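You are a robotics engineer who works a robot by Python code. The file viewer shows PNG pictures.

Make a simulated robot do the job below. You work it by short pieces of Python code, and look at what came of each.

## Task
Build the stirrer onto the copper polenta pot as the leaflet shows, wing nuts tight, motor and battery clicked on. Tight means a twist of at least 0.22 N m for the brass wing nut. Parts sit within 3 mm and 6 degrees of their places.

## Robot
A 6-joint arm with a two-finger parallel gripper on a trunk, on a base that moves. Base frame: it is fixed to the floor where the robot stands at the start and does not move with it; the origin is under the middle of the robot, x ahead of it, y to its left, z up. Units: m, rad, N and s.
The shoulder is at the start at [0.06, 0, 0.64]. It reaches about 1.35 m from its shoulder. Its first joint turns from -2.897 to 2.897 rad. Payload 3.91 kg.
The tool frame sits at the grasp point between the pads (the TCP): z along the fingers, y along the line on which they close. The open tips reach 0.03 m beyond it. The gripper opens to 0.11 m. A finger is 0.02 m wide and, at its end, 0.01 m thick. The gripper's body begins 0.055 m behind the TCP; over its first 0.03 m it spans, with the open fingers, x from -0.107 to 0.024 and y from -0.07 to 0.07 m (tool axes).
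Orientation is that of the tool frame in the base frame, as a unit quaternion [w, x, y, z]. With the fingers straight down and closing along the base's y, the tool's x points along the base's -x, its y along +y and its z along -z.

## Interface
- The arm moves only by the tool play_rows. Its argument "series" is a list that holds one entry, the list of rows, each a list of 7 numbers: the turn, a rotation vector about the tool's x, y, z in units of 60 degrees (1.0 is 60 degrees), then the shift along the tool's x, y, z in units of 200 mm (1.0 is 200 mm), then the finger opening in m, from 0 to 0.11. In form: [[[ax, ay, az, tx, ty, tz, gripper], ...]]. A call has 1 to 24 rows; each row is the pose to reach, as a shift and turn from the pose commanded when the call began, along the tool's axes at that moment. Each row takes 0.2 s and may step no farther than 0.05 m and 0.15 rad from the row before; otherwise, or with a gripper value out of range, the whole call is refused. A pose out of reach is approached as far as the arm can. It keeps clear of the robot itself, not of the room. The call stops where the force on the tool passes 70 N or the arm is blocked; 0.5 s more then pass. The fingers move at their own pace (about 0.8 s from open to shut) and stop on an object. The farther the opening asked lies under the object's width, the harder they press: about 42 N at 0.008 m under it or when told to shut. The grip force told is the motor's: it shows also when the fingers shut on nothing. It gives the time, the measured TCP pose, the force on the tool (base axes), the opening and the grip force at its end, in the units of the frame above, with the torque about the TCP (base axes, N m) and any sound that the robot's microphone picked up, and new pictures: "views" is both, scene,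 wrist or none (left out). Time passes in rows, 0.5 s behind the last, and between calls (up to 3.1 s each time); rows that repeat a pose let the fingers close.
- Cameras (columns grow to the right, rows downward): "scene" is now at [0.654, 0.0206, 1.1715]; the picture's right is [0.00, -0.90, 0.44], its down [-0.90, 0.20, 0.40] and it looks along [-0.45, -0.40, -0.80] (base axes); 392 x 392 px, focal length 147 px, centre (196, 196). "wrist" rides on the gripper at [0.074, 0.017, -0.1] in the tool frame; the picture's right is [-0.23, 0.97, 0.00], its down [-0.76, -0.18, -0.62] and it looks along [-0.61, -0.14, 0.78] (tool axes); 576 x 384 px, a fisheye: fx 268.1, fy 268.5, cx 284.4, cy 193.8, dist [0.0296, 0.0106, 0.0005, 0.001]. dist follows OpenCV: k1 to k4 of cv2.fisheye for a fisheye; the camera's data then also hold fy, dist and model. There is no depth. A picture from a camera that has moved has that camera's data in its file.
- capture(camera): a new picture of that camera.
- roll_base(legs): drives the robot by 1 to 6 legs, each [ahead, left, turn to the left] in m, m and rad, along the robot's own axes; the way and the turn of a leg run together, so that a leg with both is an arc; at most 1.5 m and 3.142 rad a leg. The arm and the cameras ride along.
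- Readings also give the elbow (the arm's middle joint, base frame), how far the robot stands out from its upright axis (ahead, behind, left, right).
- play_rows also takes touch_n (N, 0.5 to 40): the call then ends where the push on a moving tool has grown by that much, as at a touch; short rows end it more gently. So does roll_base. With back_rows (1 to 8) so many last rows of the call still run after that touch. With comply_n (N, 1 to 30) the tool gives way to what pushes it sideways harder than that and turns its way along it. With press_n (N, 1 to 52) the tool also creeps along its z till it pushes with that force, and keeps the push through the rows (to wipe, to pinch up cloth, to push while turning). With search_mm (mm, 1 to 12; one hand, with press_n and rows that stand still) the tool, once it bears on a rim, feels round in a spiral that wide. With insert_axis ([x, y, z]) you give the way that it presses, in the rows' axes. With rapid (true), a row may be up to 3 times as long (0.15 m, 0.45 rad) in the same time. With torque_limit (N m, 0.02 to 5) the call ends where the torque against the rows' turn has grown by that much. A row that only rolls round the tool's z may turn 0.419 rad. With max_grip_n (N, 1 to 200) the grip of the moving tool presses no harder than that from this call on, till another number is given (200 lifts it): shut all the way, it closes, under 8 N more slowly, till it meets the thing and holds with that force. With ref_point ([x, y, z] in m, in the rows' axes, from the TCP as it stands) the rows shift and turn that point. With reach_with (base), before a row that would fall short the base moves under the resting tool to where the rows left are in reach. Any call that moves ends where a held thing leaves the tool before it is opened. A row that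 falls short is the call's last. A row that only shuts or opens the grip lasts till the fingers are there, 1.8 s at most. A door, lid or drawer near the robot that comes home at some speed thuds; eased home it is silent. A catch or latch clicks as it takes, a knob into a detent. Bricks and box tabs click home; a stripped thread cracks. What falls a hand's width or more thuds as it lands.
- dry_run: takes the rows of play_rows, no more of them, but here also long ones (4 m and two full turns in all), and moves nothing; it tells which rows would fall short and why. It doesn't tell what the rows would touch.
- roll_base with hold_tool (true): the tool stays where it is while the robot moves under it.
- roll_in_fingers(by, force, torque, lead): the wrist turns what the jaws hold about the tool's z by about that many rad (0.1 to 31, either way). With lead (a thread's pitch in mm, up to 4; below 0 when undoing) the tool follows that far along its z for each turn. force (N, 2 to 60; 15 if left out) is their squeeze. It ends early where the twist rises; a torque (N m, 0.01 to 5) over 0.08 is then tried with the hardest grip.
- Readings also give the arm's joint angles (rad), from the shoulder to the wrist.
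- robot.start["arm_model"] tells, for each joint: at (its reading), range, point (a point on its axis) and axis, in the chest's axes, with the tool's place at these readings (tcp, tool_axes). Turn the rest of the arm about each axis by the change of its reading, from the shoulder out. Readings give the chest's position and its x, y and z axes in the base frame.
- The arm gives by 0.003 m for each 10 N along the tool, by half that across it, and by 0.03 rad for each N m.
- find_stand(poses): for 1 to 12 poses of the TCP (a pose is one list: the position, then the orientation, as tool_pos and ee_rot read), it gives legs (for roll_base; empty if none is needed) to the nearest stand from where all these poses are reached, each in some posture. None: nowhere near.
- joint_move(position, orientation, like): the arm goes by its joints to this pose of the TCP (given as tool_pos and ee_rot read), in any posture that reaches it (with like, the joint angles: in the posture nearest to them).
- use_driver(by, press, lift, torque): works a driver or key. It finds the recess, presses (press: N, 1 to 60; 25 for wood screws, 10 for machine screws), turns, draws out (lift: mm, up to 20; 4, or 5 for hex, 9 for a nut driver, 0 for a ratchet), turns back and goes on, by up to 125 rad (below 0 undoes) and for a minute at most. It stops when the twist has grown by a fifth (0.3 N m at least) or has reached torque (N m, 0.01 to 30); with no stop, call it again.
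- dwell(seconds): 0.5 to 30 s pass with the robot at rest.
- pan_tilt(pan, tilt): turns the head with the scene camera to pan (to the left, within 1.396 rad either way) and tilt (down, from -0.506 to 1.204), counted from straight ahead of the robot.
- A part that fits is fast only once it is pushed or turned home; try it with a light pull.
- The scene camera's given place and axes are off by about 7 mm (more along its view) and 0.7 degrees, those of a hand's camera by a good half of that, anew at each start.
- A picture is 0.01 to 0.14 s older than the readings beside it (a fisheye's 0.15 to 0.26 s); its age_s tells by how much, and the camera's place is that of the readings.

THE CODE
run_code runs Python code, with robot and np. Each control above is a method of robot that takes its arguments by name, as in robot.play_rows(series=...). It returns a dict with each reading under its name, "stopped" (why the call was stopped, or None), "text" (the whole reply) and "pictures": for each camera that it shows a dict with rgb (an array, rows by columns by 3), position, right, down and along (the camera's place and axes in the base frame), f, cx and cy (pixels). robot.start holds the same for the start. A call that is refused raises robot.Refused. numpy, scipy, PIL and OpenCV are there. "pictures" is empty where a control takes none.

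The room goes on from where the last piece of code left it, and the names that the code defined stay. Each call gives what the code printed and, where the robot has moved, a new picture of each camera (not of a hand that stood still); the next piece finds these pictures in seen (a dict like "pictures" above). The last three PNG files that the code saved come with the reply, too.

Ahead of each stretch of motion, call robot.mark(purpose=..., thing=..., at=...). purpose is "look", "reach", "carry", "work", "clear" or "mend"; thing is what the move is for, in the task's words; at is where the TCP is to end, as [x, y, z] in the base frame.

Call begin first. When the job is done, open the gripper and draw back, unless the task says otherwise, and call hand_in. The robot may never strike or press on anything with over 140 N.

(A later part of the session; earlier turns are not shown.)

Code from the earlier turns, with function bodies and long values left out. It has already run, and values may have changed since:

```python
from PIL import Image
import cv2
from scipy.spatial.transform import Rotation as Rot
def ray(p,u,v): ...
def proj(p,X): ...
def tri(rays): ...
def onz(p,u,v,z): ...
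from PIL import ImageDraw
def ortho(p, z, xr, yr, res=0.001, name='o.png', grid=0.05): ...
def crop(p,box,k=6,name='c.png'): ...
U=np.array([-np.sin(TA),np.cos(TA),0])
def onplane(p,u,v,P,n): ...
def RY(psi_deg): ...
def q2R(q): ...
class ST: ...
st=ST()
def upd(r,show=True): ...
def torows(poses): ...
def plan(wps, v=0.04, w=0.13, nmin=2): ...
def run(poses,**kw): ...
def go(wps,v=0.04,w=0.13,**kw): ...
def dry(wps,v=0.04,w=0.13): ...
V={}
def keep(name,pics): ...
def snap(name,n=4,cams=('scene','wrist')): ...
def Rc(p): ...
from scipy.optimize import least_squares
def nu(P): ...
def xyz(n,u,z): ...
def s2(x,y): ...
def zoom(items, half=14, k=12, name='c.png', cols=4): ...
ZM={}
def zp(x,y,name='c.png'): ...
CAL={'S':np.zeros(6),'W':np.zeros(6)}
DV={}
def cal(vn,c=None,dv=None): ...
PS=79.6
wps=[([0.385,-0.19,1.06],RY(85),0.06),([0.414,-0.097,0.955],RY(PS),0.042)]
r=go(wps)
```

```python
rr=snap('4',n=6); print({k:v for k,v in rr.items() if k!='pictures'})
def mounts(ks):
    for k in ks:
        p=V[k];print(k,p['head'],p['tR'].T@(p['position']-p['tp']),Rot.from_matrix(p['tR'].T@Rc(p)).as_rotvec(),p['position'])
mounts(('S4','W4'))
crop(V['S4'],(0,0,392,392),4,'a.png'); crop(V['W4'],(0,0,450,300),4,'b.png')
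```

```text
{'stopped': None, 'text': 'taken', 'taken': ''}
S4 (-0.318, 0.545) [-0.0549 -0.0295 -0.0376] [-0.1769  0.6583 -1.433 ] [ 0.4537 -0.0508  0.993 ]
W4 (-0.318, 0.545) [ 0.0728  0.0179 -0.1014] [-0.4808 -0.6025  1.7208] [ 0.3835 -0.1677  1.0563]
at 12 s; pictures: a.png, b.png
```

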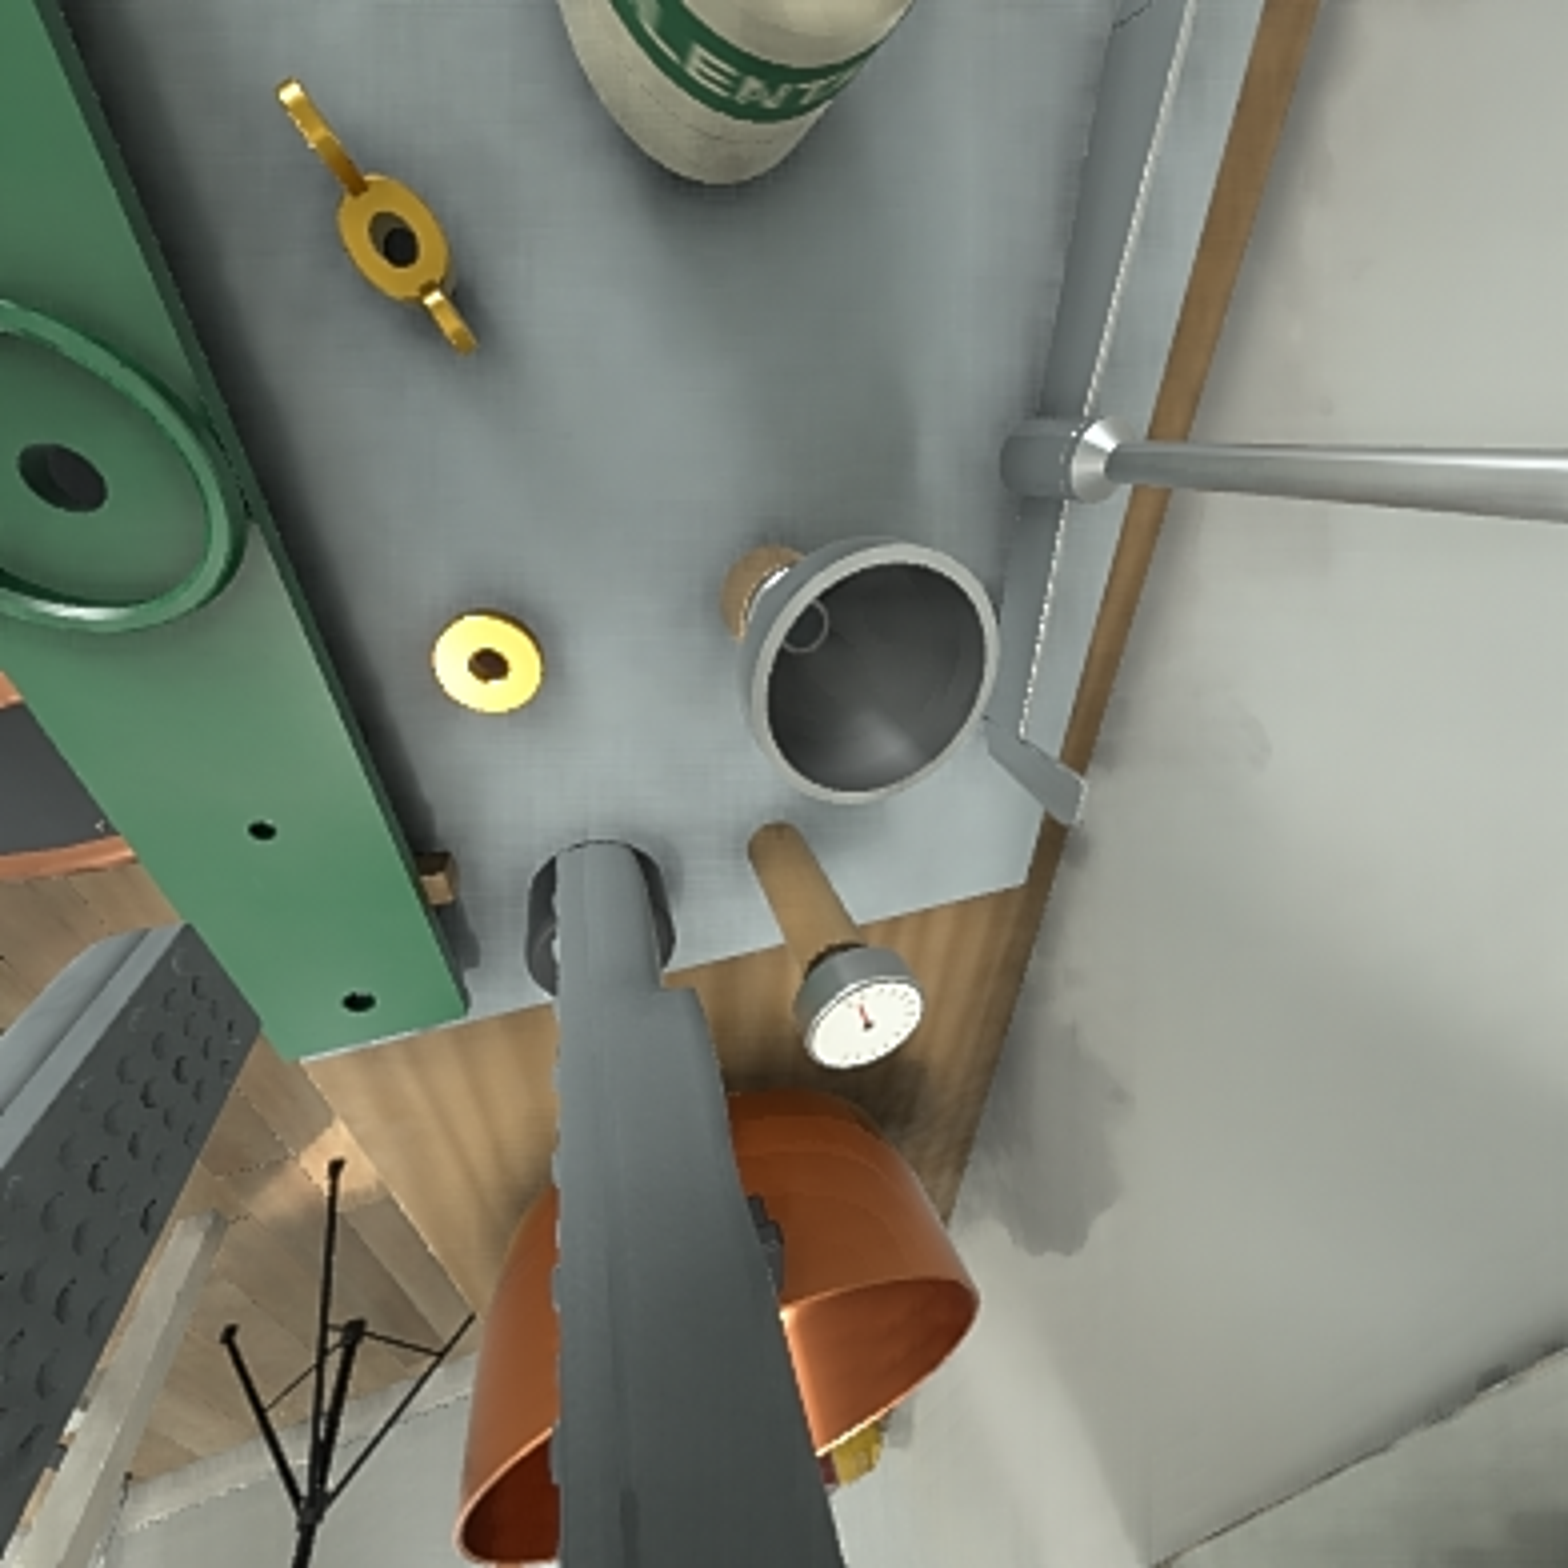

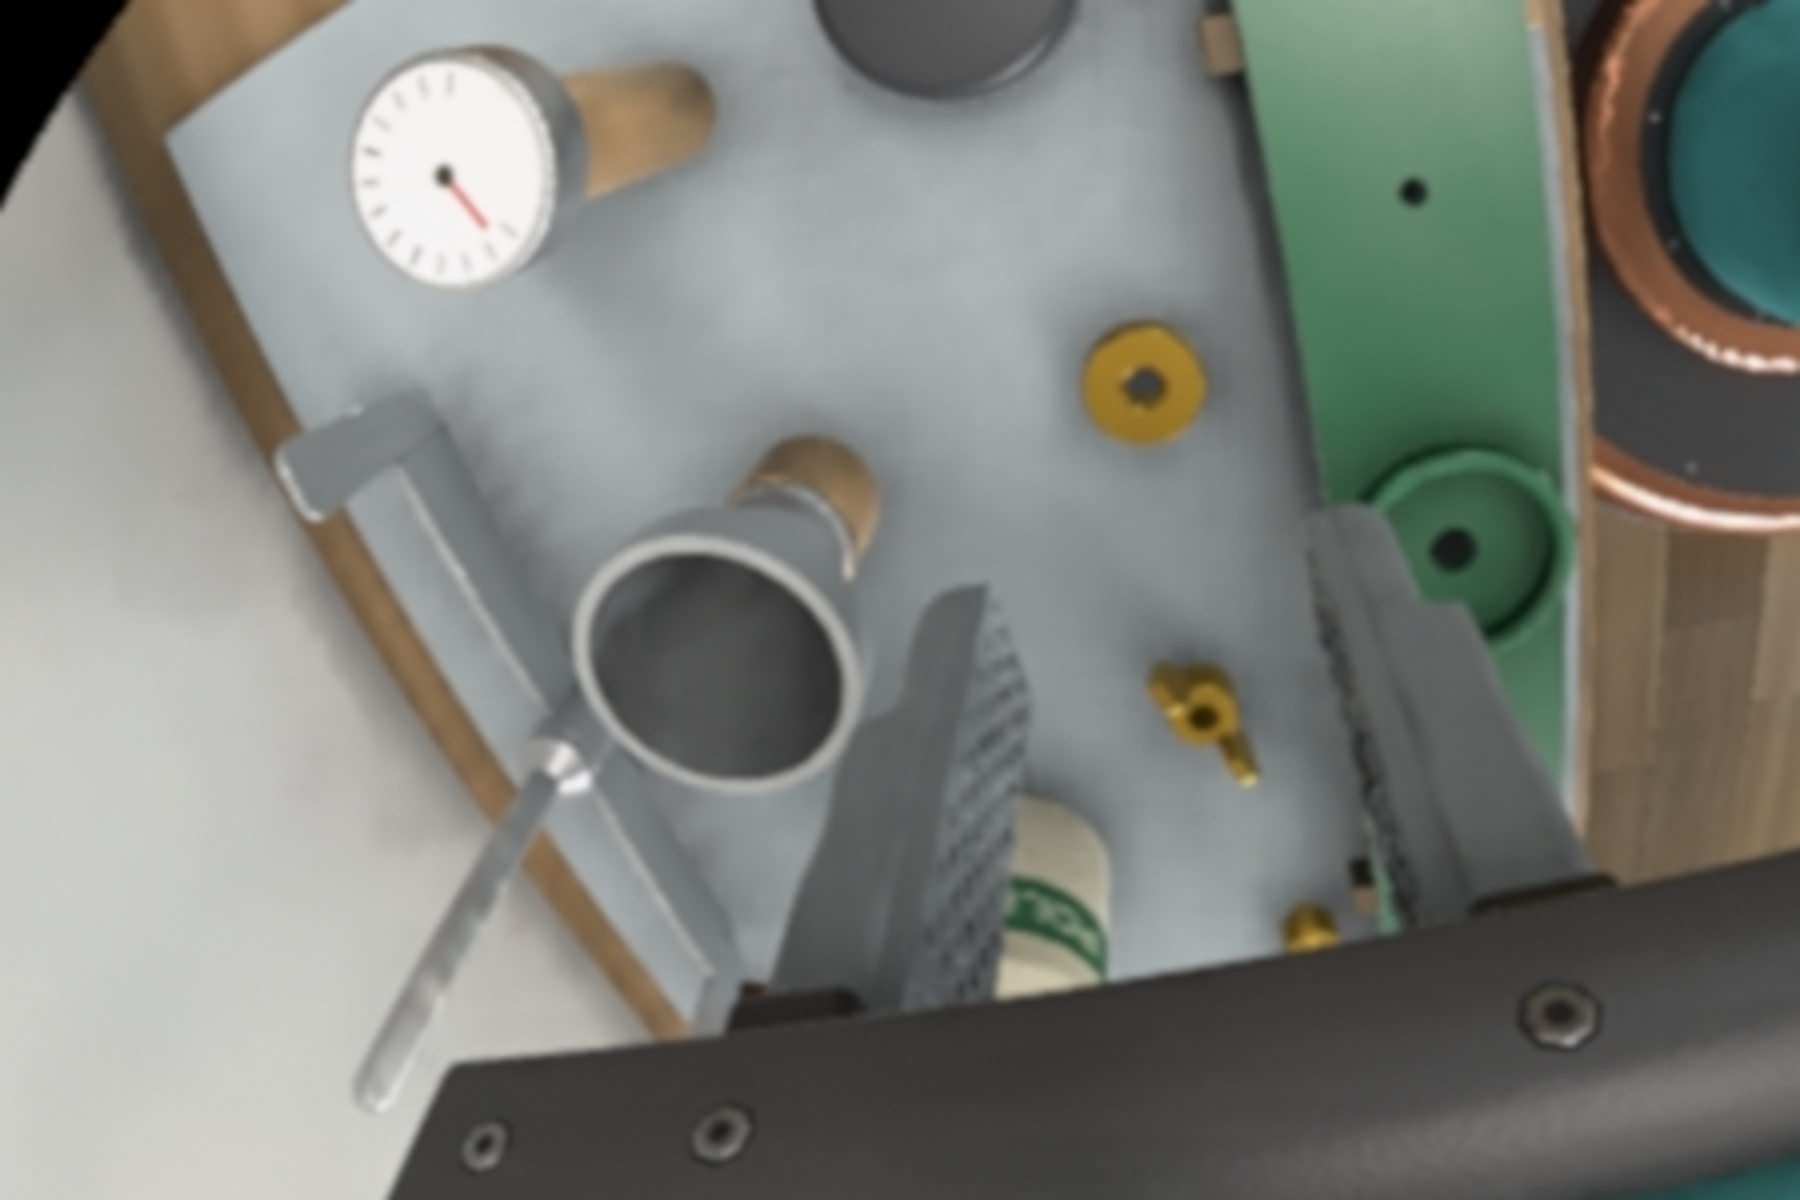

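```python
OBS={}
def ob(name,vn,u,v,sg=0.5): OBS.setdefault(name,{})[vn]=(float(u),float(v),sg)
zoom([('S4',(217,256)),('W4',(111,44)),('S0',(226,196)),('W0',(80,63)),('S1',(91,209)),
      ('S4',(256,220)),('W4',(41,34)),('S0',(234,141)),('W0',(109,128)),('S1',(82,145)),
      ('S3',(265,80)),('W3',(138,160)),('S2',s2(300,1006)),('W3',(289,179)),('S0',(212,232)),
      ('S4',(75,265)),('S1',(97,253)),('W4',(93,274)),('W0',(167,123)),('S0',(193,163))],half=10,k=16,cols=5,name='a.png')
zoom([('W4',(245,160)),('W4',(335,135)),('S4',(145,220)),('S4',(50,245)),('W0',(192,172)),('W0',(396,130)),('S3',(205,212)),('S0',(172,235))],half=25,k=8,cols=4,name='b.png')
```

```text
at 12 s; pictures: a.png, b.png
```

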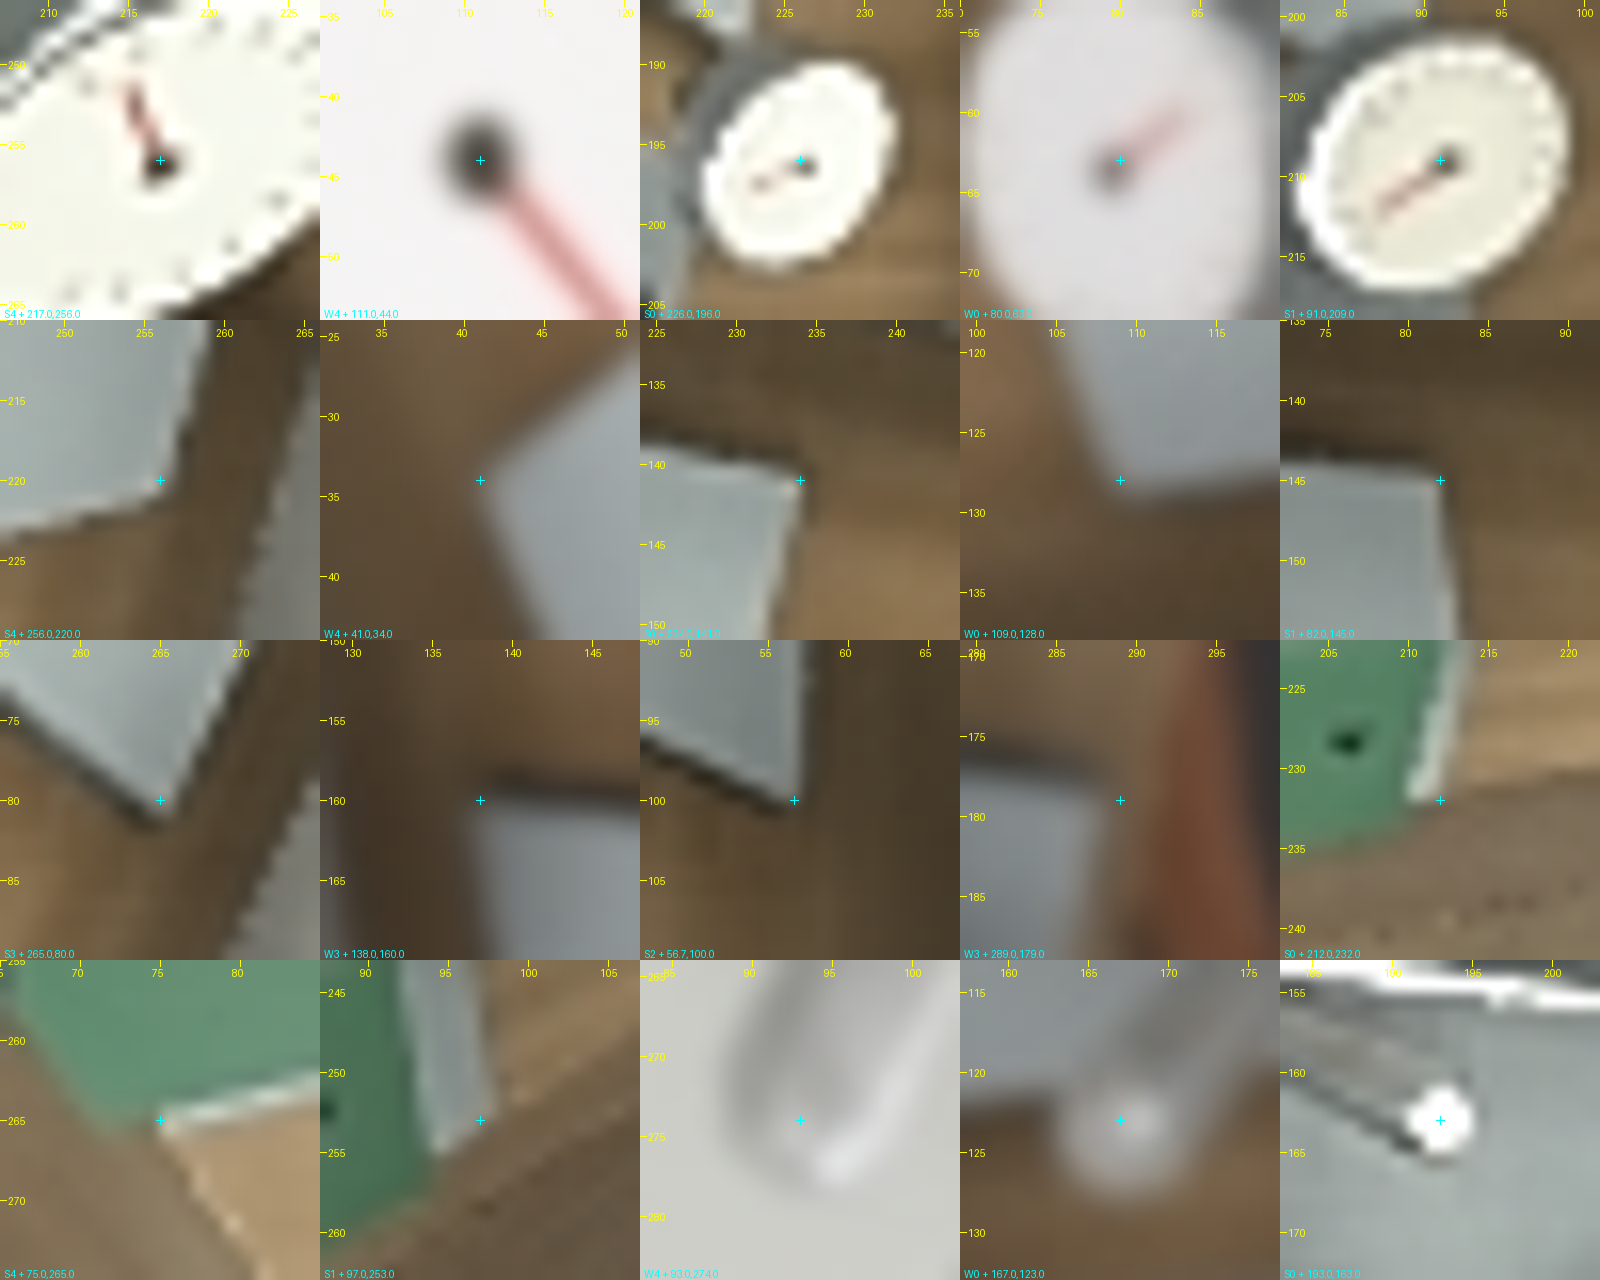

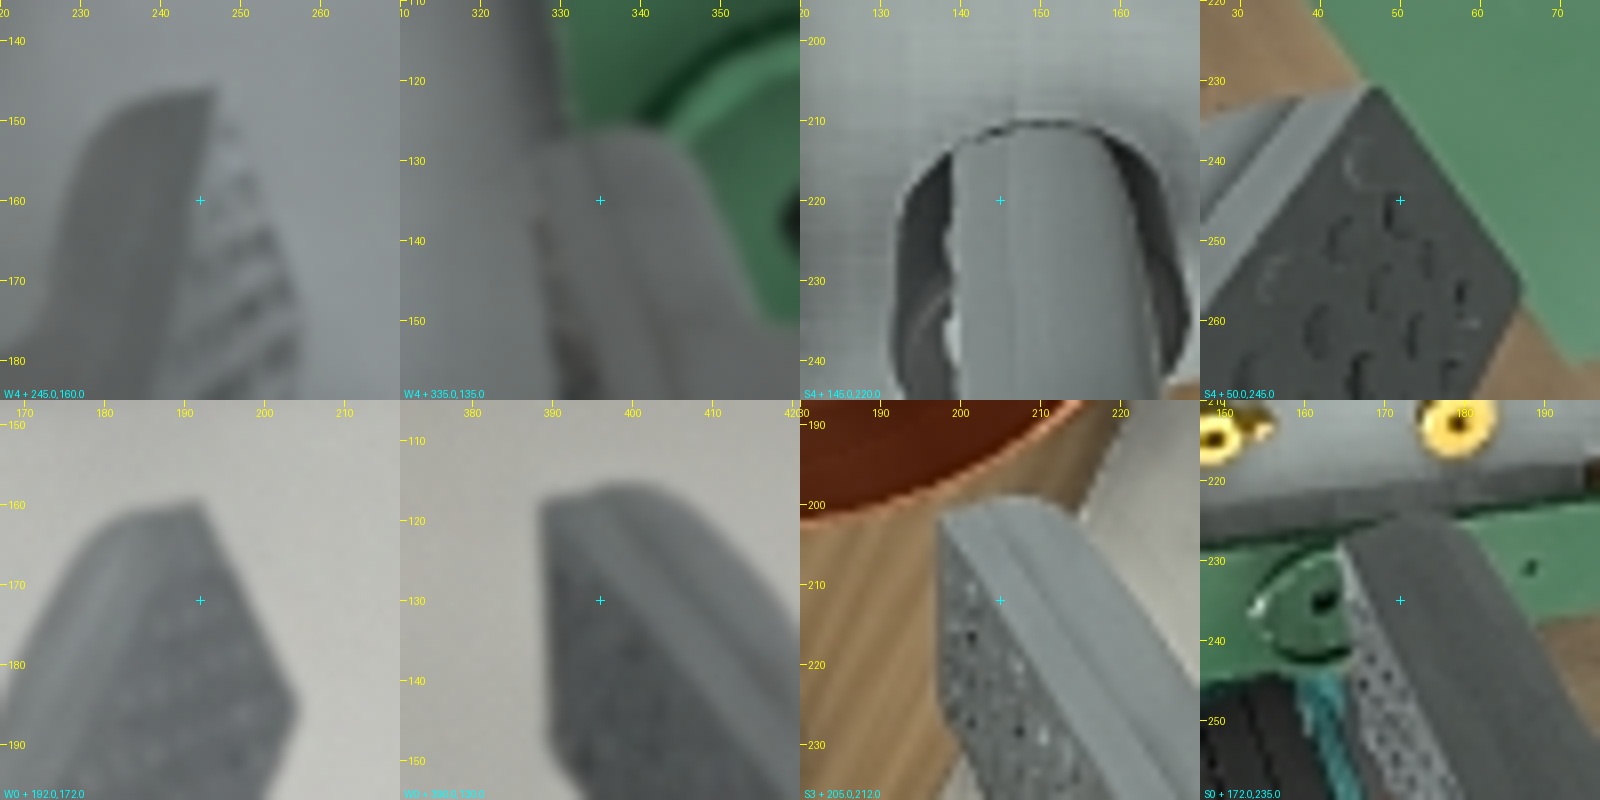

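```python
from scipy.ndimage import map_coordinates, gaussian_filter
def circ(C,r,n=48,R=None,a0=0,a1=360):
    a=np.radians(np.linspace(a0,a1,n,endpoint=False)); P=np.c_[r*np.cos(a),r*np.sin(a),0*a]
    return np.array(C)+(P if R is None else P@R.T)
def samp(img,uv):
    return np.stack([map_coordinates(img[...,c],[uv[...,1]-0.5,uv[...,0]-0.5],order=1,mode='nearest') for c in range(3)],-1)
def fitc(vn,C,r,srch=3,a0=0,a1=360,fixr=False,n=48,it=3,p=None):
    # fit a level circle's edge in one view; returns centre (at that height), radius, rms px, image centre
    p=cal(vn) if p is None else p; img=gaussian_filter(p['rgb'].astype(float),(0.5,0.5,0)); C=np.array(C,float)
    for i in range(it):
        uv=proj(p,circ(C,r,n,None,a0,a1)); t=proj(p,circ(C,r,n,None,a0+1,a1+1))-uv; t/=np.linalg.norm(t,axis=1)[:,None]; nn=np.c_[t[:,1],-t[:,0]]
        sr=srch if i==0 else min(srch,1.8); ss=np.arange(-sr,sr+.01,0.1)
        Q=uv[:,None]+ss[None,:,None]*nn[:,None]
        g=np.linalg.norm(samp(img,Q+0.6*nn[:,None])-samp(img,Q-0.6*nn[:,None]),axis=-1)
        j=g.argmax(1); ok=(j>0)&(j<len(ss)-1)&(g.max(1)>2.5); E=Q[np.arange(n),j][ok]
        if len(E)<6: return C,r,9.,proj(p,C)
        P=np.array([onz(p,u,v,C[2])[:2] for u,v in E]); sc=r/np.linalg.norm(uv-proj(p,C),axis=1).mean()
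        if fixr: o=least_squares(lambda c:(np.linalg.norm(P-c[:2],axis=1)-r)/sc,C[:2],loss='cauchy',f_scale=0.3,x_scale=1e-3)
        else: o=least_squares(lambda c:(np.linalg.norm(P-c[:2],axis=1)-c[2])/sc,[*C[:2],r],loss='cauchy',f_scale=0.3,x_scale=1e-3); r=o.x[2]
        C[:2]=o.x[:2]
    return C,r,float(np.median(abs(o.fun))),proj(p,C)
def obc(name,vn,u,v,z,r,sg=0.3,**kw):
    C,rr_,e,uv=fitc(vn,onz(cal(vn),u,v,z),r,**kw); print(name,vn,C,round(rr_,4),round(e,2),uv.round(2)); ob(name,vn,*uv,sg); return C,rr_
for a in [('S4',217,256.3),('W4',111,43.9),('S0',226.3,196.4),('W0',79.6,63.6),('S1',91.5,209)]: ob('thermo',*a,0.3)
for a in [('S4',256.3,220.8),('W4',40.5,33.6),('S0',234.3,140.7),('W0',108.7,129),('S1',81.9,144.8),('S3',265.2,80.9),('W3',137.1,160.3),('S2',57,100.2)]: ob('mat2',*a,0.5)
for a in [('W3',288.4,178.7),('S0',211.9,231.8),('S4',74.7,265.9),('S1',97.9,253)]: ob('mat3',*a,0.7)
for a in [('W4',93,274),('W0',167.2,123.7),('S0',193,163)]: ob('shaft0',*a,0.7)
for a in [('S3',174,142.1),('W3',221.5,66.6),('S0',268.5,198.6)]: ob('pin',*a,0.5)
for a in [('S3',222,51),('W3',204.5,182.3),('S0',265.8,216.3),('S1',145.4,213.5)]: ob('studA',*a,0.7)
for a in [('S4',122,165.7),('W4',286,96.5),('S0',179.2,212.8),('S1',24.7,255),('W3',234.8,226.5)]: obc('washer0',*a,0.822,0.013)
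for a in [('S4',15.7,119.5),('W4',363.5,137.5)]: obc('bC0',*a,0.832,0.006)
for a in [('S0',162.5,235),('W3',258.5,247)]: ob('bC0',*a,0.6)
for a in [('S4',65.5,207.5),('W4',353.2,47.8)]: obc('bT0',*a,0.832,0.003,srch=2)
for a in [('S0',188.2,231),('W3',262,223.4),('S1',56,270)]: ob('bT0',*a,0.5)
for a in [('S4',89.5,250.3),('S0',206.2,228.4),('W3',265.7,200.2),('S1',86,253)]: ob('bB0',*a,0.4)
for a in [('S4',219.5,169),('W4',179.5,166),('S0',190.3,195.3),('W0',143.3,45)]: obc('funnel0',*a,0.886,0.025)
for a in [('S0',96.6,175.9),('W0',290.5,41)]: obc('orange0',*a,0.832,0.0045,srch=2)
for a in [('S0',76,137),('W0',309,86.5)]: obc('sp1',*a,0.832,0.004,srch=2)
for a in [('S0',101.5,136),('W0',283.3,91.7)]: obc('sp2',*a,0.832,0.004,srch=2)
for a in [('S0',134,204.3),('W0',235.3,17.3)]: obc('knob0',*a,0.886,0.008,srch=2)
ob('mat1','S0',57.3,107,0.7);ob('mat1','W0',323,108.7,0.7)
ob('leafTL','S2',*s2(102,43),0.7);ob('leafTL','S1',372.7,176.5,1.0)
ob('leafA','S2',*s2(585,884),0.7);ob('leafA','S3',874/3,524/3,0.7);ob('leafA','W3',313/4,645/4,0.7)
ob('leafB','S2',*s2(805,899),0.7);ob('leafB','S3',753/3,702/3,0.7);ob('leafB','W3',223/4,218/4,0.7)
ob('leafC','S2',*s2(340,866),0.7);ob('leafC','S3',1055/3,255/3,0.7);ob('leafC','W3',413/4,935/4,0.7)
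ob('leafD','S2',*s2(838,716),0.7);ob('leafD','S3',928/3,864/3,0.7)
FOBS=[('W',.1102,1,-1,192.3,159.3,.5),('W',.1102,-1,-1,204.7,185.5,.8),('W',.1102,1,1,388.3,117,.5),('W',.1102,-1,1,389.5,149,1),('W',.041,1,-1,247.3,145.5,.5),('W',.041,-1,-1,257.8,175,1.5),('W',.041,1,1,326,128.5,1),
      ('S',.041,-1,-1,139,213.5,.7),('S',.041,-1,1,47,230.3,.7),('S',.041,1,1,65.6,255.7,.7),('S',.1102,-1,-1,197,200.7,.5),('S',.1102,1,-1,197.3,226.5,1.5)]
def orth(R): u,_,vt=np.linalg.svd(R); return u@vt
def E(rv): return cv2.Rodrigues(np.asarray(rv,float))[0]
def LG(R): return cv2.Rodrigues(R)[0].ravel()
def grp(vn): return 'W' if vn[0]=='W' else ('S' if V[vn]['head'][0]>-0.33 and V[vn]['head'][0]<-0.30 else 'S%.2f'%V[vn]['head'][0])
def given(vn):
    p=V[vn]; return p['tR'].T@(p['position']-p['tp']),p['tR'].T@orth(Rc(p))
def nominal():
    NM={}
    for g in set(grp(k) for k in V):
        ks=[k for k in V if grp(k)==g and k!='W2']; NM[g]=(np.mean([given(k)[0] for k in ks],0),orth(np.mean([given(k)[1] for k in ks],0)))
    return NM
NM=nominal(); CAL={'S':np.zeros(8),'W':np.zeros(8)}; DV={}; PT={}
def fused(v):
    ks=[c+v for c in 'SW' if c+v in V]; p=V[ks[0]]; Rs=[p['tR']]+[orth(Rc(V[k]))@NM[grp(k)][1].T for k in ks]; R=orth(np.mean(Rs,0))
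    return np.mean([p['tp']]+[V[k]['position']-R@NM[grp(k)][0] for k in ks],0),R
def tool(v,dv=None,fz=None):
    t,R=fused(v) if fz is None else fz; dv=DV.get(v,np.zeros(6)) if dv is None else dv
    return t+dv[:3],E(dv[3:])@R
def mkcam(p,g,c,t,R):
    m,M=NM[g]; q={k:p[k] for k in ('f','cx','cy','fy','dist','model','rgb') if k in p}
    q['position']=t+R@(m+M@c[:3]); q['right'],q['down'],q['along']=(R@M@E(c[3:6])).T
    q['f']=p['f']*(1+c[6])
    if 'fy' in q: q['fy']=p['fy']*(1+c[6]); q['cx']=p['cx']+0.5; q['cy']=p['cy']+0.5
    return q
def cal(vn): return mkcam(V[vn],grp(vn),CAL[vn[0]],*tool(vn[1:]))
def calT(vn): return mkcam(V[vn],grp(vn),CAL[vn[0]],np.zeros(3),np.eye(3))
FG=np.array([0.01,0,0.03])
def BA(verbose=True,sp=0.0006,sr=0.002):
    global NM,FG
    NM=nominal(); names=[n for n in OBS if len(OBS[n])>1]; vns=sorted({k for n in names for k in OBS[n]}); vs=sorted({k[1:] for k in vns}); fz={v:fused(v) for v in vs}
    P0=[tri([ray(cal(k),*o[:2]) for k,o in OBS[n].items()])[0] for n in names]
    x0=np.r_[CAL['S'],CAL['W'],FG,np.concatenate([DV.get(v,np.zeros(6)) for v in vs]),np.ravel(P0)]; nv=len(vs)
    idx={k:[i for i,n in enumerate(names) if k in OBS[n]] for k in vns}; O={k:np.array([OBS[names[i]][k] for i in idx[k]]) for k in vns}
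    FO={c:np.array([f[1:] for f in FOBS if f[0]==c]) for c in 'SW'}
    def res(x,rep=False):
        c={'S':x[:8],'W':x[8:16]}; fg=x[16:19]; dv=x[19:19+6*nv].reshape(-1,6); P=x[19+6*nv:].reshape(-1,3); out=[]
        for k in vns:
            q=mkcam(V[k],grp(k),c[k[0]],*tool(k[1:],dv[vs.index(k[1:])],fz[k[1:]])); e=proj(q,P[idx[k]])-O[k][:,:2]; out.append((e/O[k][:,2:]).ravel())
            if rep:
                for i,ee,o in zip(idx[k],e,O[k]):
                    if np.abs(ee).max()>2*o[2]: print('  res',names[i],k,ee.round(2))
        for cc in 'SW':
            f=FO[cc]; q=mkcam(V[cc+'4'],cc,c[cc],np.zeros(3),np.eye(3)); e=proj(q,np.c_[f[:,1]*fg[0],f[:,2]*(f[:,0]/2+fg[1]),0*f[:,0]+fg[2]])-f[:,3:5]; out.append((e/f[:,5:]).ravel())
            if rep: print('  fingers',cc,e.round(1).tolist())
        out+=[c['S']/[.005,.005,.008,.01,.01,.01,.004,1],c['W']/[.003,.003,.005,.006,.006,.006,.004,1],(fg-[.01,0,.03])/[.001,.001,.0005],(dv/[sp,sp,sp,sr,sr,sr]).ravel()]
        return np.concatenate(out)
    o=least_squares(res,x0,loss='soft_l1',f_scale=1.5,x_scale=1e-3,max_nfev=25); x=o.x
    CAL['S'],CAL['W'],FG=x[:8],x[8:16],x[16:19]
    for v,d in zip(vs,x[19:19+6*nv].reshape(-1,6)): DV[v]=d
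    sd=np.sqrt(np.diag(np.linalg.inv(o.jac.T@o.jac)))
    for n,P in zip(names,x[19+6*nv:].reshape(-1,3)): PT[n]=P
    res(x,True); print('cost',round(o.cost,1),'n',len(o.fun),len(x),'\nS',CAL['S'][:7],sd[:7],'\nW',CAL['W'][:7],sd[8:15],'\nFG',FG)
    if verbose:
        for v in vs: print('dv',v,DV[v])
        for n,s_ in zip(names,sd[19+6*nv:].reshape(-1,3)): print(n,PT[n],nu(PT[n]),s_)
BA()
```

```text
washer0 S4 [ 0.4154 -0.0993  0.822 ] 0.0132 0.19 [122.2  166.56]
washer0 W4 [ 0.4127 -0.0963  0.822 ] 0.0138 0.19 [285.57  96.78]
washer0 S0 [ 0.4158 -0.0977  0.822 ] 0.0138 0.11 [179.42 212.92]
washer0 S1 [ 0.411  -0.1022  0.822 ] 0.0137 0.2 [ 25.62 255.39]
washer0 W3 [ 0.4113 -0.1006  0.822 ] 0.0157 0.35 [235.22 225.01]
bC0 S4 [ 0.3631 -0.0416  0.832 ] 0.0058 0.15 [ 15.95 119.76]
bC0 W4 [ 0.3588 -0.0344  0.832 ] 0.0056 0.11 [363.46 137.63]
bT0 S4 [ 0.3483 -0.122   0.832 ] 0.0026 0.13 [ 65.6  207.89]
bT0 W4 [ 0.3434 -0.1179  0.832 ] 0.0026 0.11 [353.43  48.14]
funnel0 S4 [ 0.5011 -0.108   0.886 ] 0.0258 0.11 [220.26 172.11]
funnel0 W4 [ 0.5048 -0.0995  0.886 ] 0.027 0.12 [178.15 168.51]
funnel0 S0 [ 0.4982 -0.1067  0.886 ] 0.0248 0.18 [190.76 196.03]
funnel0 W0 [ 0.5023 -0.1064  0.886 ] 0.026 0.11 [142.31  46.11]
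orange0 S0 [0.558  0.0749 0.832 ] 0.0053 0.14 [ 96.54 176.43]
orange0 W0 [0.5615 0.0804 0.832 ] 0.0044 0.1 [290.89  41.04]
sp1 S0 [0.6315 0.0872 0.832 ] 0.0048 0.12 [ 75.6  137.25]
sp1 W0 [0.6351 0.0925 0.832 ] 0.0038 0.12 [309.38  86.76]
sp2 S0 [0.6314 0.0483 0.832 ] 0.0046 0.11 [101.34 136.5 ]
sp2 W0 [0.6356 0.0525 0.832 ] 0.0041 0.11 [283.65  92.47]
knob0 S0 [0.5058 0.0185 0.886 ] 0.0068 0.11 [134.21 204.93]
knob0 W0 [0.5103 0.023  0.886 ] 0.0087 0.12 [235.61  17.79]
  res knob0 S0 [-0.62 -0.06]
  res pin S3 [1.02 0.12]
  res studA W3 [-0.11  1.71]
  res washer0 W3 [-0.27  0.73]
  res washer0 W4 [ 0.62 -0.11]
  fingers S [[-0.1, -1.2], [-0.6, -0.3], [-0.2, -0.0], [0.3, 0.5], [0.1, -1.9]]
  fingers W [[-0.6, -0.1], [-0.0, -0.1], [-0.4, 0.3], [-0.5, -0.7], [0.5, -0.2], [0.2, -1.1], [-0.8, 0.1]]
cost 39.9 n 217 112 
S [ 0.0028 -0.0018 -0.0062 -0.0043 -0.0048  0.0102 -0.0025] [0.0004 0.0005 0.0007 0.002  0.0022 0.002  0.0025] 
W [-0.0033  0.0006  0.0031  0.0002  0.0001  0.0081 -0.0024] [0.0004 0.0005 0.0009 0.0023 0.0024 0.002  0.0029] 
FG [0.0097 0.0008 0.0294]
dv 0 [ 0.0002 -0.0001 -0.0006  0.0008 -0.0014  0.0006]
dv 1 [-0.0002  0.0005 -0.0001  0.0013  0.0004 -0.0013]
dv 2 [ 0.     -0.0003 -0.0002 -0.001  -0.0006 -0.0028]
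dv 3 [-0.0001  0.0001  0.0004  0.0011  0.0009  0.0012]
dv 4 [ 0.0001 -0.0002  0.0004  0.0001 -0.0007  0.0012]
thermo [ 0.484  -0.2022  0.9019] [ 0.5125 -0.1115  0.9019] [0.0005 0.0006 0.001 ]
mat2 [ 0.6089 -0.2865  0.8117] [ 0.6506 -0.1719  0.8117] [0.0008 0.0008 0.0015]
mat3 [ 0.2852 -0.2232  0.8104] [ 0.3208 -0.168   0.8104] [0.0013 0.0012 0.0016]
shaft0 [ 0.5983 -0.0818  0.9541] [0.6033 0.0276 0.9541] [0.0009 0.0008 0.0012]
pin [ 0.3853 -0.4651  0.8401] [ 0.4629 -0.3879  0.8401] [0.0013 0.001  0.0023]
studA [ 0.4128 -0.3151  0.948 ] [ 0.4629 -0.2354  0.948 ] [0.001  0.001  0.0016]
washer0 [ 0.4159 -0.0966  0.8195] [ 0.4265 -0.0199  0.8195] [0.0007 0.0006 0.0012]
bC0 [ 0.3631 -0.0355  0.8323] [0.3635 0.0306 0.8323] [0.0008 0.0007 0.0012]
bT0 [ 0.3471 -0.1184  0.8327] [ 0.3628 -0.0537  0.8327] [0.0008 0.0007 0.0012]
bB0 [ 0.3341 -0.1851  0.8331] [ 0.362  -0.1218  0.8331] [0.0009 0.0009 0.0012]
funnel0 [ 0.5031 -0.1039  0.892 ] [ 0.5136 -0.0113  0.892 ] [0.0005 0.0005 0.001 ]
orange0 [0.5628 0.0775 0.8327] [0.5396 0.1778 0.8327] [0.0008 0.0009 0.0026]
sp1 [0.6371 0.0894 0.8292] [0.6105 0.2029 0.8292] [0.0009 0.0009 0.0027]
sp2 [0.6368 0.0494 0.8311] [0.6174 0.1636 0.8311] [0.0009 0.0009 0.0026]
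knob0 [0.5118 0.0215 0.8919] [0.4995 0.1135 0.8919] [0.0007 0.0008 0.0019]
mat1 [0.6848 0.1043 0.8087] [0.6547 0.2262 0.8087] [0.0016 0.0014 0.0053]
leafTL [ 0.5978 -0.257   1.3656] [ 0.6344 -0.1449  1.3656] [0.0014 0.0015 0.0014]
leafA [ 0.4844 -0.4462  1.084 ] [ 0.557  -0.3514  1.084 ] [0.0014 0.0007 0.0016]
leafB [ 0.4651 -0.5453  1.0835] [ 0.5559 -0.4524  1.0835] [0.0012 0.0009 0.0015]
leafC [ 0.5053 -0.3465  1.0831] [ 0.5595 -0.2496  1.0831] [0.0019 0.001  0.0019]
leafD [ 0.4882 -0.5524  1.1663] [ 0.5799 -0.4552  1.1663] [0.0029 0.0027 0.0015]
at 12 s; pictures: none, as the robot has not moved
```

```python
wt=calT('W4')
for uv in [(113,266),(487,205),(91,317),(523,259)]: print(onplane(wt,*uv,[0.024,0,0],np.array([1.,0,0])),onplane(wt,*uv,[0,0.07*np.sign(uv[0]-300),0],np.array([0,1.,0])))
def sync(v): st.p,st.R=tool(v)
def hold(g,n=1,**kw):
    r=robot.play_rows(series=[[[0,0,0,0,0,0,float(g)]]*n],**kw); st.g=g; return upd(r)
sync('4'); print(st.p)
w=PT['washer0']
r=go([([w[0],w[1],0.89],RY(PS),0.040),([w[0],w[1],0.8432],RY(PS),0.040)],v=0.022)
rr=snap('5',n=3)
```

```text
[ 0.024  -0.0528 -0.0573] [ 0.0116 -0.07   -0.0464]
[ 0.024   0.0549 -0.0577] [ 0.0065  0.07   -0.0424]
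[ 0.024  -0.0524 -0.0755] [ 0.0113 -0.07   -0.0691]
[ 0.024   0.0543 -0.0753] [ 0.0056  0.07   -0.066 ]
[ 0.4141 -0.0991  0.9556]
t 13.9 p [ 0.4153 -0.0946  0.8417] yaw,ry,rx [80.1   0.19 -0.31] F [-0.2 -0.8  0.2] T [ 0.04 -0.02 -0.02] w 0.041 gf 0.0 stop None
   | joints allow a turn about the tool's z of: [4.538, -1.222]
at 14 s; pictures: scene, wrist
```

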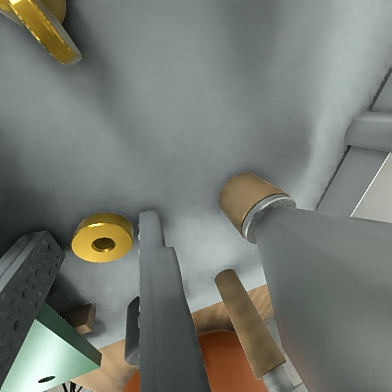

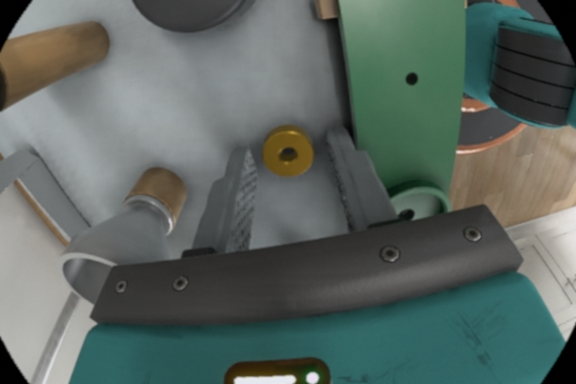

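```python
def inT(v,P): t,R=tool(v); return R.T@(np.array(P)-t)
def fromT(v,P): t,R=tool(v); return t+R@np.array(P)
def st2(v,uvS,uvW,r,name=None,kwS={},kwW={},sg=0.3,**kw):
    C,e=tri([ray(cal('S'+v),*uvS),ray(cal('W'+v),*uvW)])
    for i in range(2):
        a=fitc('S'+v,onz(cal('S'+v),*uvS,C[2]),r,**{**kw,**kwS}); b=fitc('W'+v,onz(cal('W'+v),*uvW,C[2]),r,**{**kw,**kwW}); uvS,uvW=a[3],b[3]
        C,e=tri([ray(cal('S'+v),*uvS),ray(cal('W'+v),*uvW)])
    print(name,'C',C,'nu',nu(C),'tool',inT(v,C),'gap',e[0],'r',round(a[1],4),round(b[1],4),'rms',round(a[2],2),round(b[2],2),uvS.round(1),uvW.round(1))
    if name: ob(name,'S'+v,*uvS,sg); ob(name,'W'+v,*uvW,sg)
    return C
def st3(v,P,r,name=None,**kw): return st2(v,proj(cal('S'+v),P),proj(cal('W'+v),P),r,name,**kw)
C=st2('5',(103,244),(289,155),0.0135,'washer0',kwS=dict(a0=160,a1=360),kwW=dict(a0=-20,a1=180))
st2('5',(103,244),(289,155),0.0045)
obc('bT0','W5',412,78.5,0.8327,0.0026); obc('bB0','S5',47,379,0.833,0.004)
BA(False); print(PT['washer0'],inT('5',PT['washer0']),tool('5')[0]); mounts(('S5','W5'))
zoom([('S5',C,[circ(C,.0135),circ(C,.0045)]),('W5',C,[circ(C,.0135),circ(C,.0045)])],half=50,k=8)
```

```text
washer0 C [ 0.4155 -0.0971  0.819 ] nu [ 0.4261 -0.0205  0.819 ] tool [ 0.002  -0.001   0.0228] gap 0.0002 r 0.0137 0.0134 rms 0.15 0.21 [103.8 244.8] [288.  155.4]
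None C [ 0.4151 -0.0973  0.8189] nu [ 0.4258 -0.0208  0.8189] tool [ 0.0024 -0.0007  0.0229] gap 0.0004 r 0.0054 0.0042 rms 0.17 0.31 [103.7 245.3] [288.7 154.7]
bT0 W5 [ 0.3481 -0.1193  0.8327] 0.0028 0.1 [411.89  79.01]
bB0 S5 [ 0.3363 -0.1835  0.833 ] 0.0044 0.3 [ 46.75 379.48]
  res knob0 S0 [-0.66 -0.06]
  res pin S3 [1.11 0.1 ]
  res bT0 S4 [ 0.79 -0.06]
  res studA W3 [-0.12  1.68]
  res washer0 W3 [-0.17  0.74]
  res washer0 W4 [ 1.16 -0.16]
  fingers S [[0.1, -1.2], [-0.6, -0.2], [-0.0, 0.1], [0.4, 0.5], [0.2, -1.9]]
  fingers W [[-0.4, -0.0], [0.2, -0.1], [-0.4, 0.2], [-0.5, -0.7], [0.5, -0.2], [0.2, -1.1], [-0.6, 0.0]]
cost 47.7 n 231 118 
S [ 0.003  -0.0022 -0.0062 -0.0055 -0.0048  0.01   -0.0032] [0.0004 0.0005 0.0007 0.0019 0.002  0.0018 0.0025] 
W [-0.0034  0.0008  0.0022  0.0001 -0.0001  0.0078 -0.0003] [0.0004 0.0005 0.0009 0.0021 0.0021 0.0019 0.0026] 
FG [0.0098 0.0009 0.0294]
[ 0.4156 -0.0967  0.8194] [ 0.002  -0.0011  0.0228] [ 0.415  -0.0945  0.8422]
S5 (-0.318, 0.545) [-0.0547 -0.0299 -0.0385] [-0.1788  0.6559 -1.4281] [ 0.4543 -0.0457  0.8798]
W5 (-0.318, 0.545) [ 0.0735  0.0177 -0.1008] [-0.4797 -0.6024  1.7265] [ 0.3856 -0.1634  0.943 ]
at 14 s; pictures: c.png
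```

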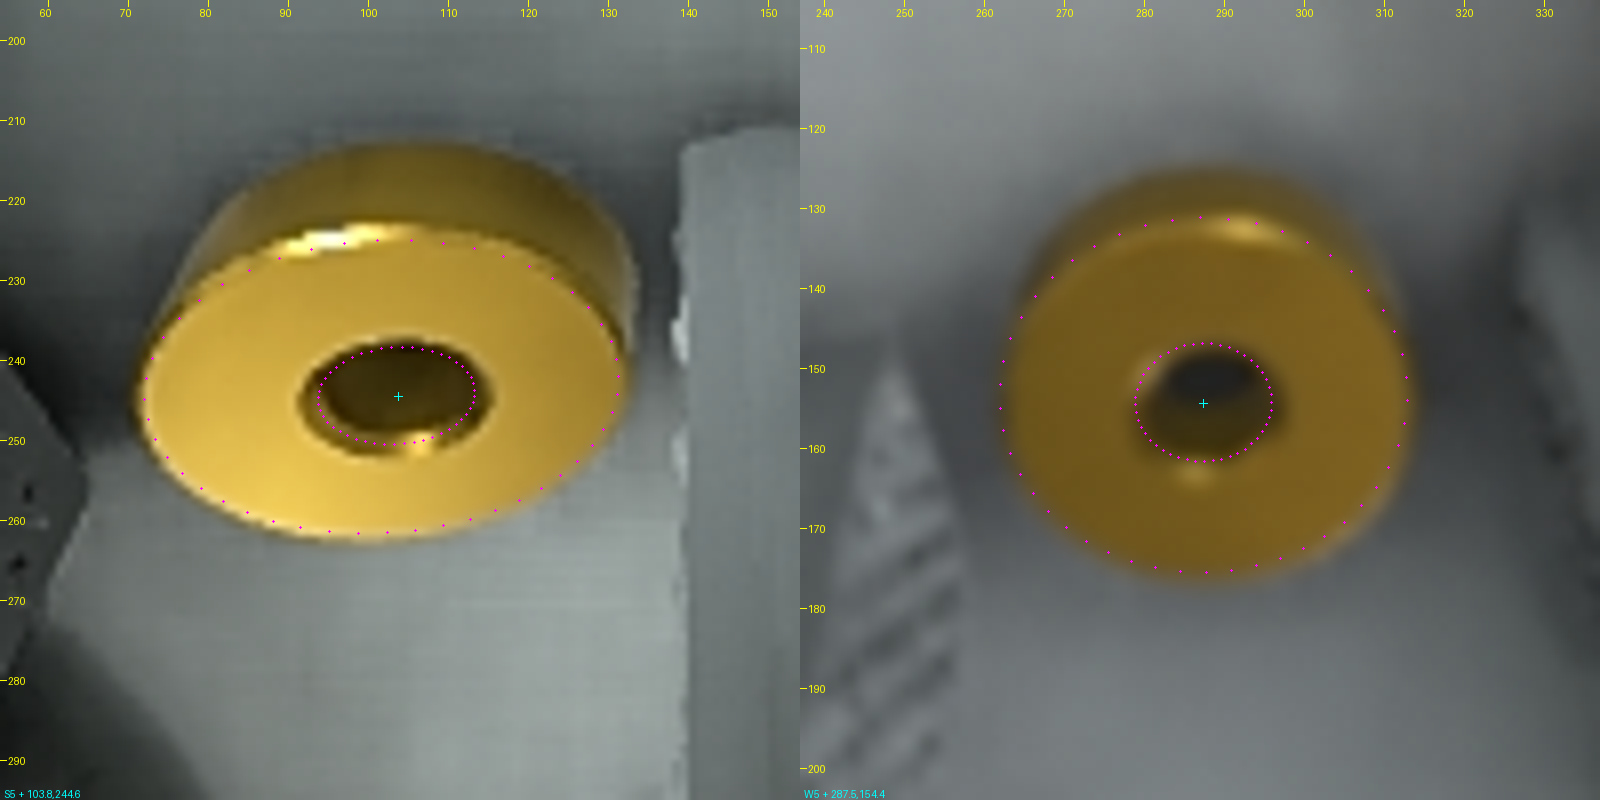

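```python
r=hold(0.019)
rr=snap('6',n=3)
C=st2('6',(101,245),(290,155),0.0045); HW=inT('6',C)
obsl=[('S2',s2(5,912)),('S2',s2(1046,974)),('W3',(321/4,20/4)),('W3',(342/4,330/4)),('W3',(394/4,620/4)),('W3',(470/4,900/4)),('S3',(1112/3,40/3)),('S3',(900/3,372/3)),('S3',(712/3,668/3)),('S0',(872/3,632/3)),('S1',(451/3,609/3)),('W0',(12/3,437/3))]
def lineres(x):
    out=[]
    for vn,uv in obsl:
        o,d=ray(cal(vn),*uv); n=np.cross(d,U); n/=np.linalg.norm(n); out.append((xyz(x[0],0,x[1])-o)@n)
    return out
o=least_squares(lineres,[.55,1.06],x_scale=1e-3); print(o.x,o.fun)
Ln=np.array([xyz(o.x[0],u,o.x[1]) for u in np.linspace(-.6,-.12,40)])
zoom([('S3',(300,130),[Ln]),('W3',(100,130),[Ln])],half=130,k=3)
```

```text
t 14.7 p [ 0.4152 -0.0948  0.8421] yaw,ry,rx [80.1   0.19 -0.31] F [ 0.2 -0.1 -0.5] T [0.   0.01 0.  ] w 0.0265 gf 41.9 stop None
   | mean force: [0.67, -0.27, 0.39]
   | joints allow a turn about the tool's z of: [4.538, -1.222]
None C [ 0.4145 -0.096   0.8198] nu [ 0.425  -0.0196  0.8198] tool [0.001  0.0002 0.0223] gap 0.0002 r 0.0054 0.0042 rms 0.12 0.16 [100.5 244.9] [290.7 157. ]
[0.5519 1.0568] [-0.0013  0.005   0.0034  0.0011 -0.0005 -0.003  -0.0049 -0.0014  0.0035
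 -0.0006 -0.     -0.0019]
at 15 s; pictures: scene, wrist, c.png
```

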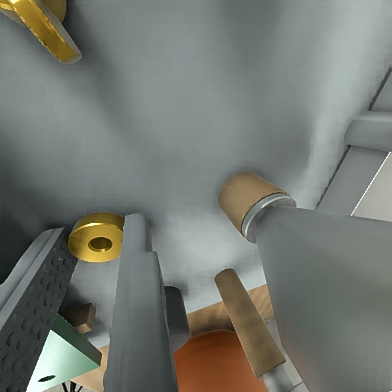

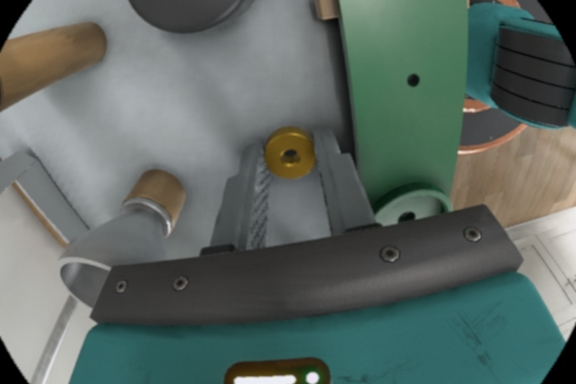

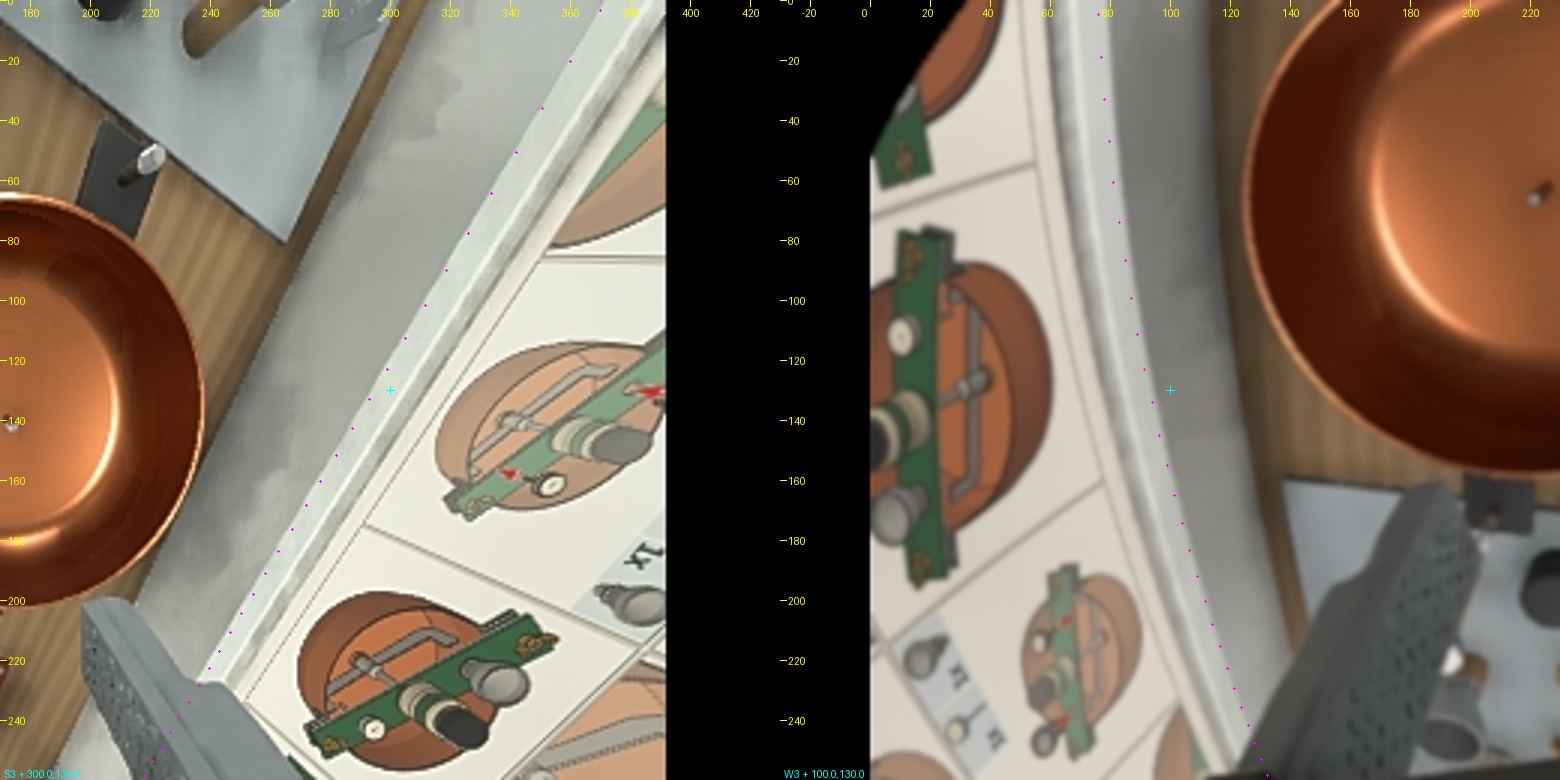

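```python
def shift(a,b,box):
    A=cv2.cvtColor(a['rgb'],cv2.COLOR_RGB2GRAY).astype(np.float32)[box[1]:box[3],box[0]:box[2]]; B=cv2.cvtColor(b['rgb'],cv2.COLOR_RGB2GRAY).astype(np.float32)[box[1]:box[3],box[0]:box[2]]
    return cv2.findTransformECC(A,B,np.eye(2,3,dtype=np.float32),cv2.MOTION_TRANSLATION)[1][:,2]
print([shift(V['W5'],V['W6'],b) for b in [(395,60,430,95),(70,15,120,70),(125,160,190,220),(455,215,490,250)]])
pin=PT['pin']
robot.mark(purpose="carry",thing="brass washer",at=[float(pin[0]),float(pin[1]),0.843])
sync('6')
r=go([(st.p+[0,0,0.06],None,None),(xyz(.428,-.09,.99),RY(84),None),(xyz(.435,-.24,1.02),RY(90),None),(xyz(.45,-.36,.99),RY(90),None),(xyz(.455,-.388,.94),RY(90),None)],v=0.035)
print(r['stands out'],r['joint angles'])
```

```text
[array([1.6213, 1.4926], dtype=float32), array([-2.7711,  0.6494], dtype=float32), array([-1.9495,  2.368 ], dtype=float32), array([ 0.0146, -0.0182], dtype=float32)]
t 19.0 p [ 0.3762 -0.4659  0.9392] yaw,ry,rx [89.84 -0.24  0.08] F [ 0.5  0.  -1.9] T [ 0.02  0.04 -0.02] w 0.0264 gf 42.3 stop None
   | joints allow a turn about the tool's z of: [5.411, -0.349]
[0.44, 0.305, 0.305, 0.567] [0.977, -0.049, 0.0, 1.864, 0.005, 1.321, -2.545]
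at 19 s; pictures: scene, wrist
```

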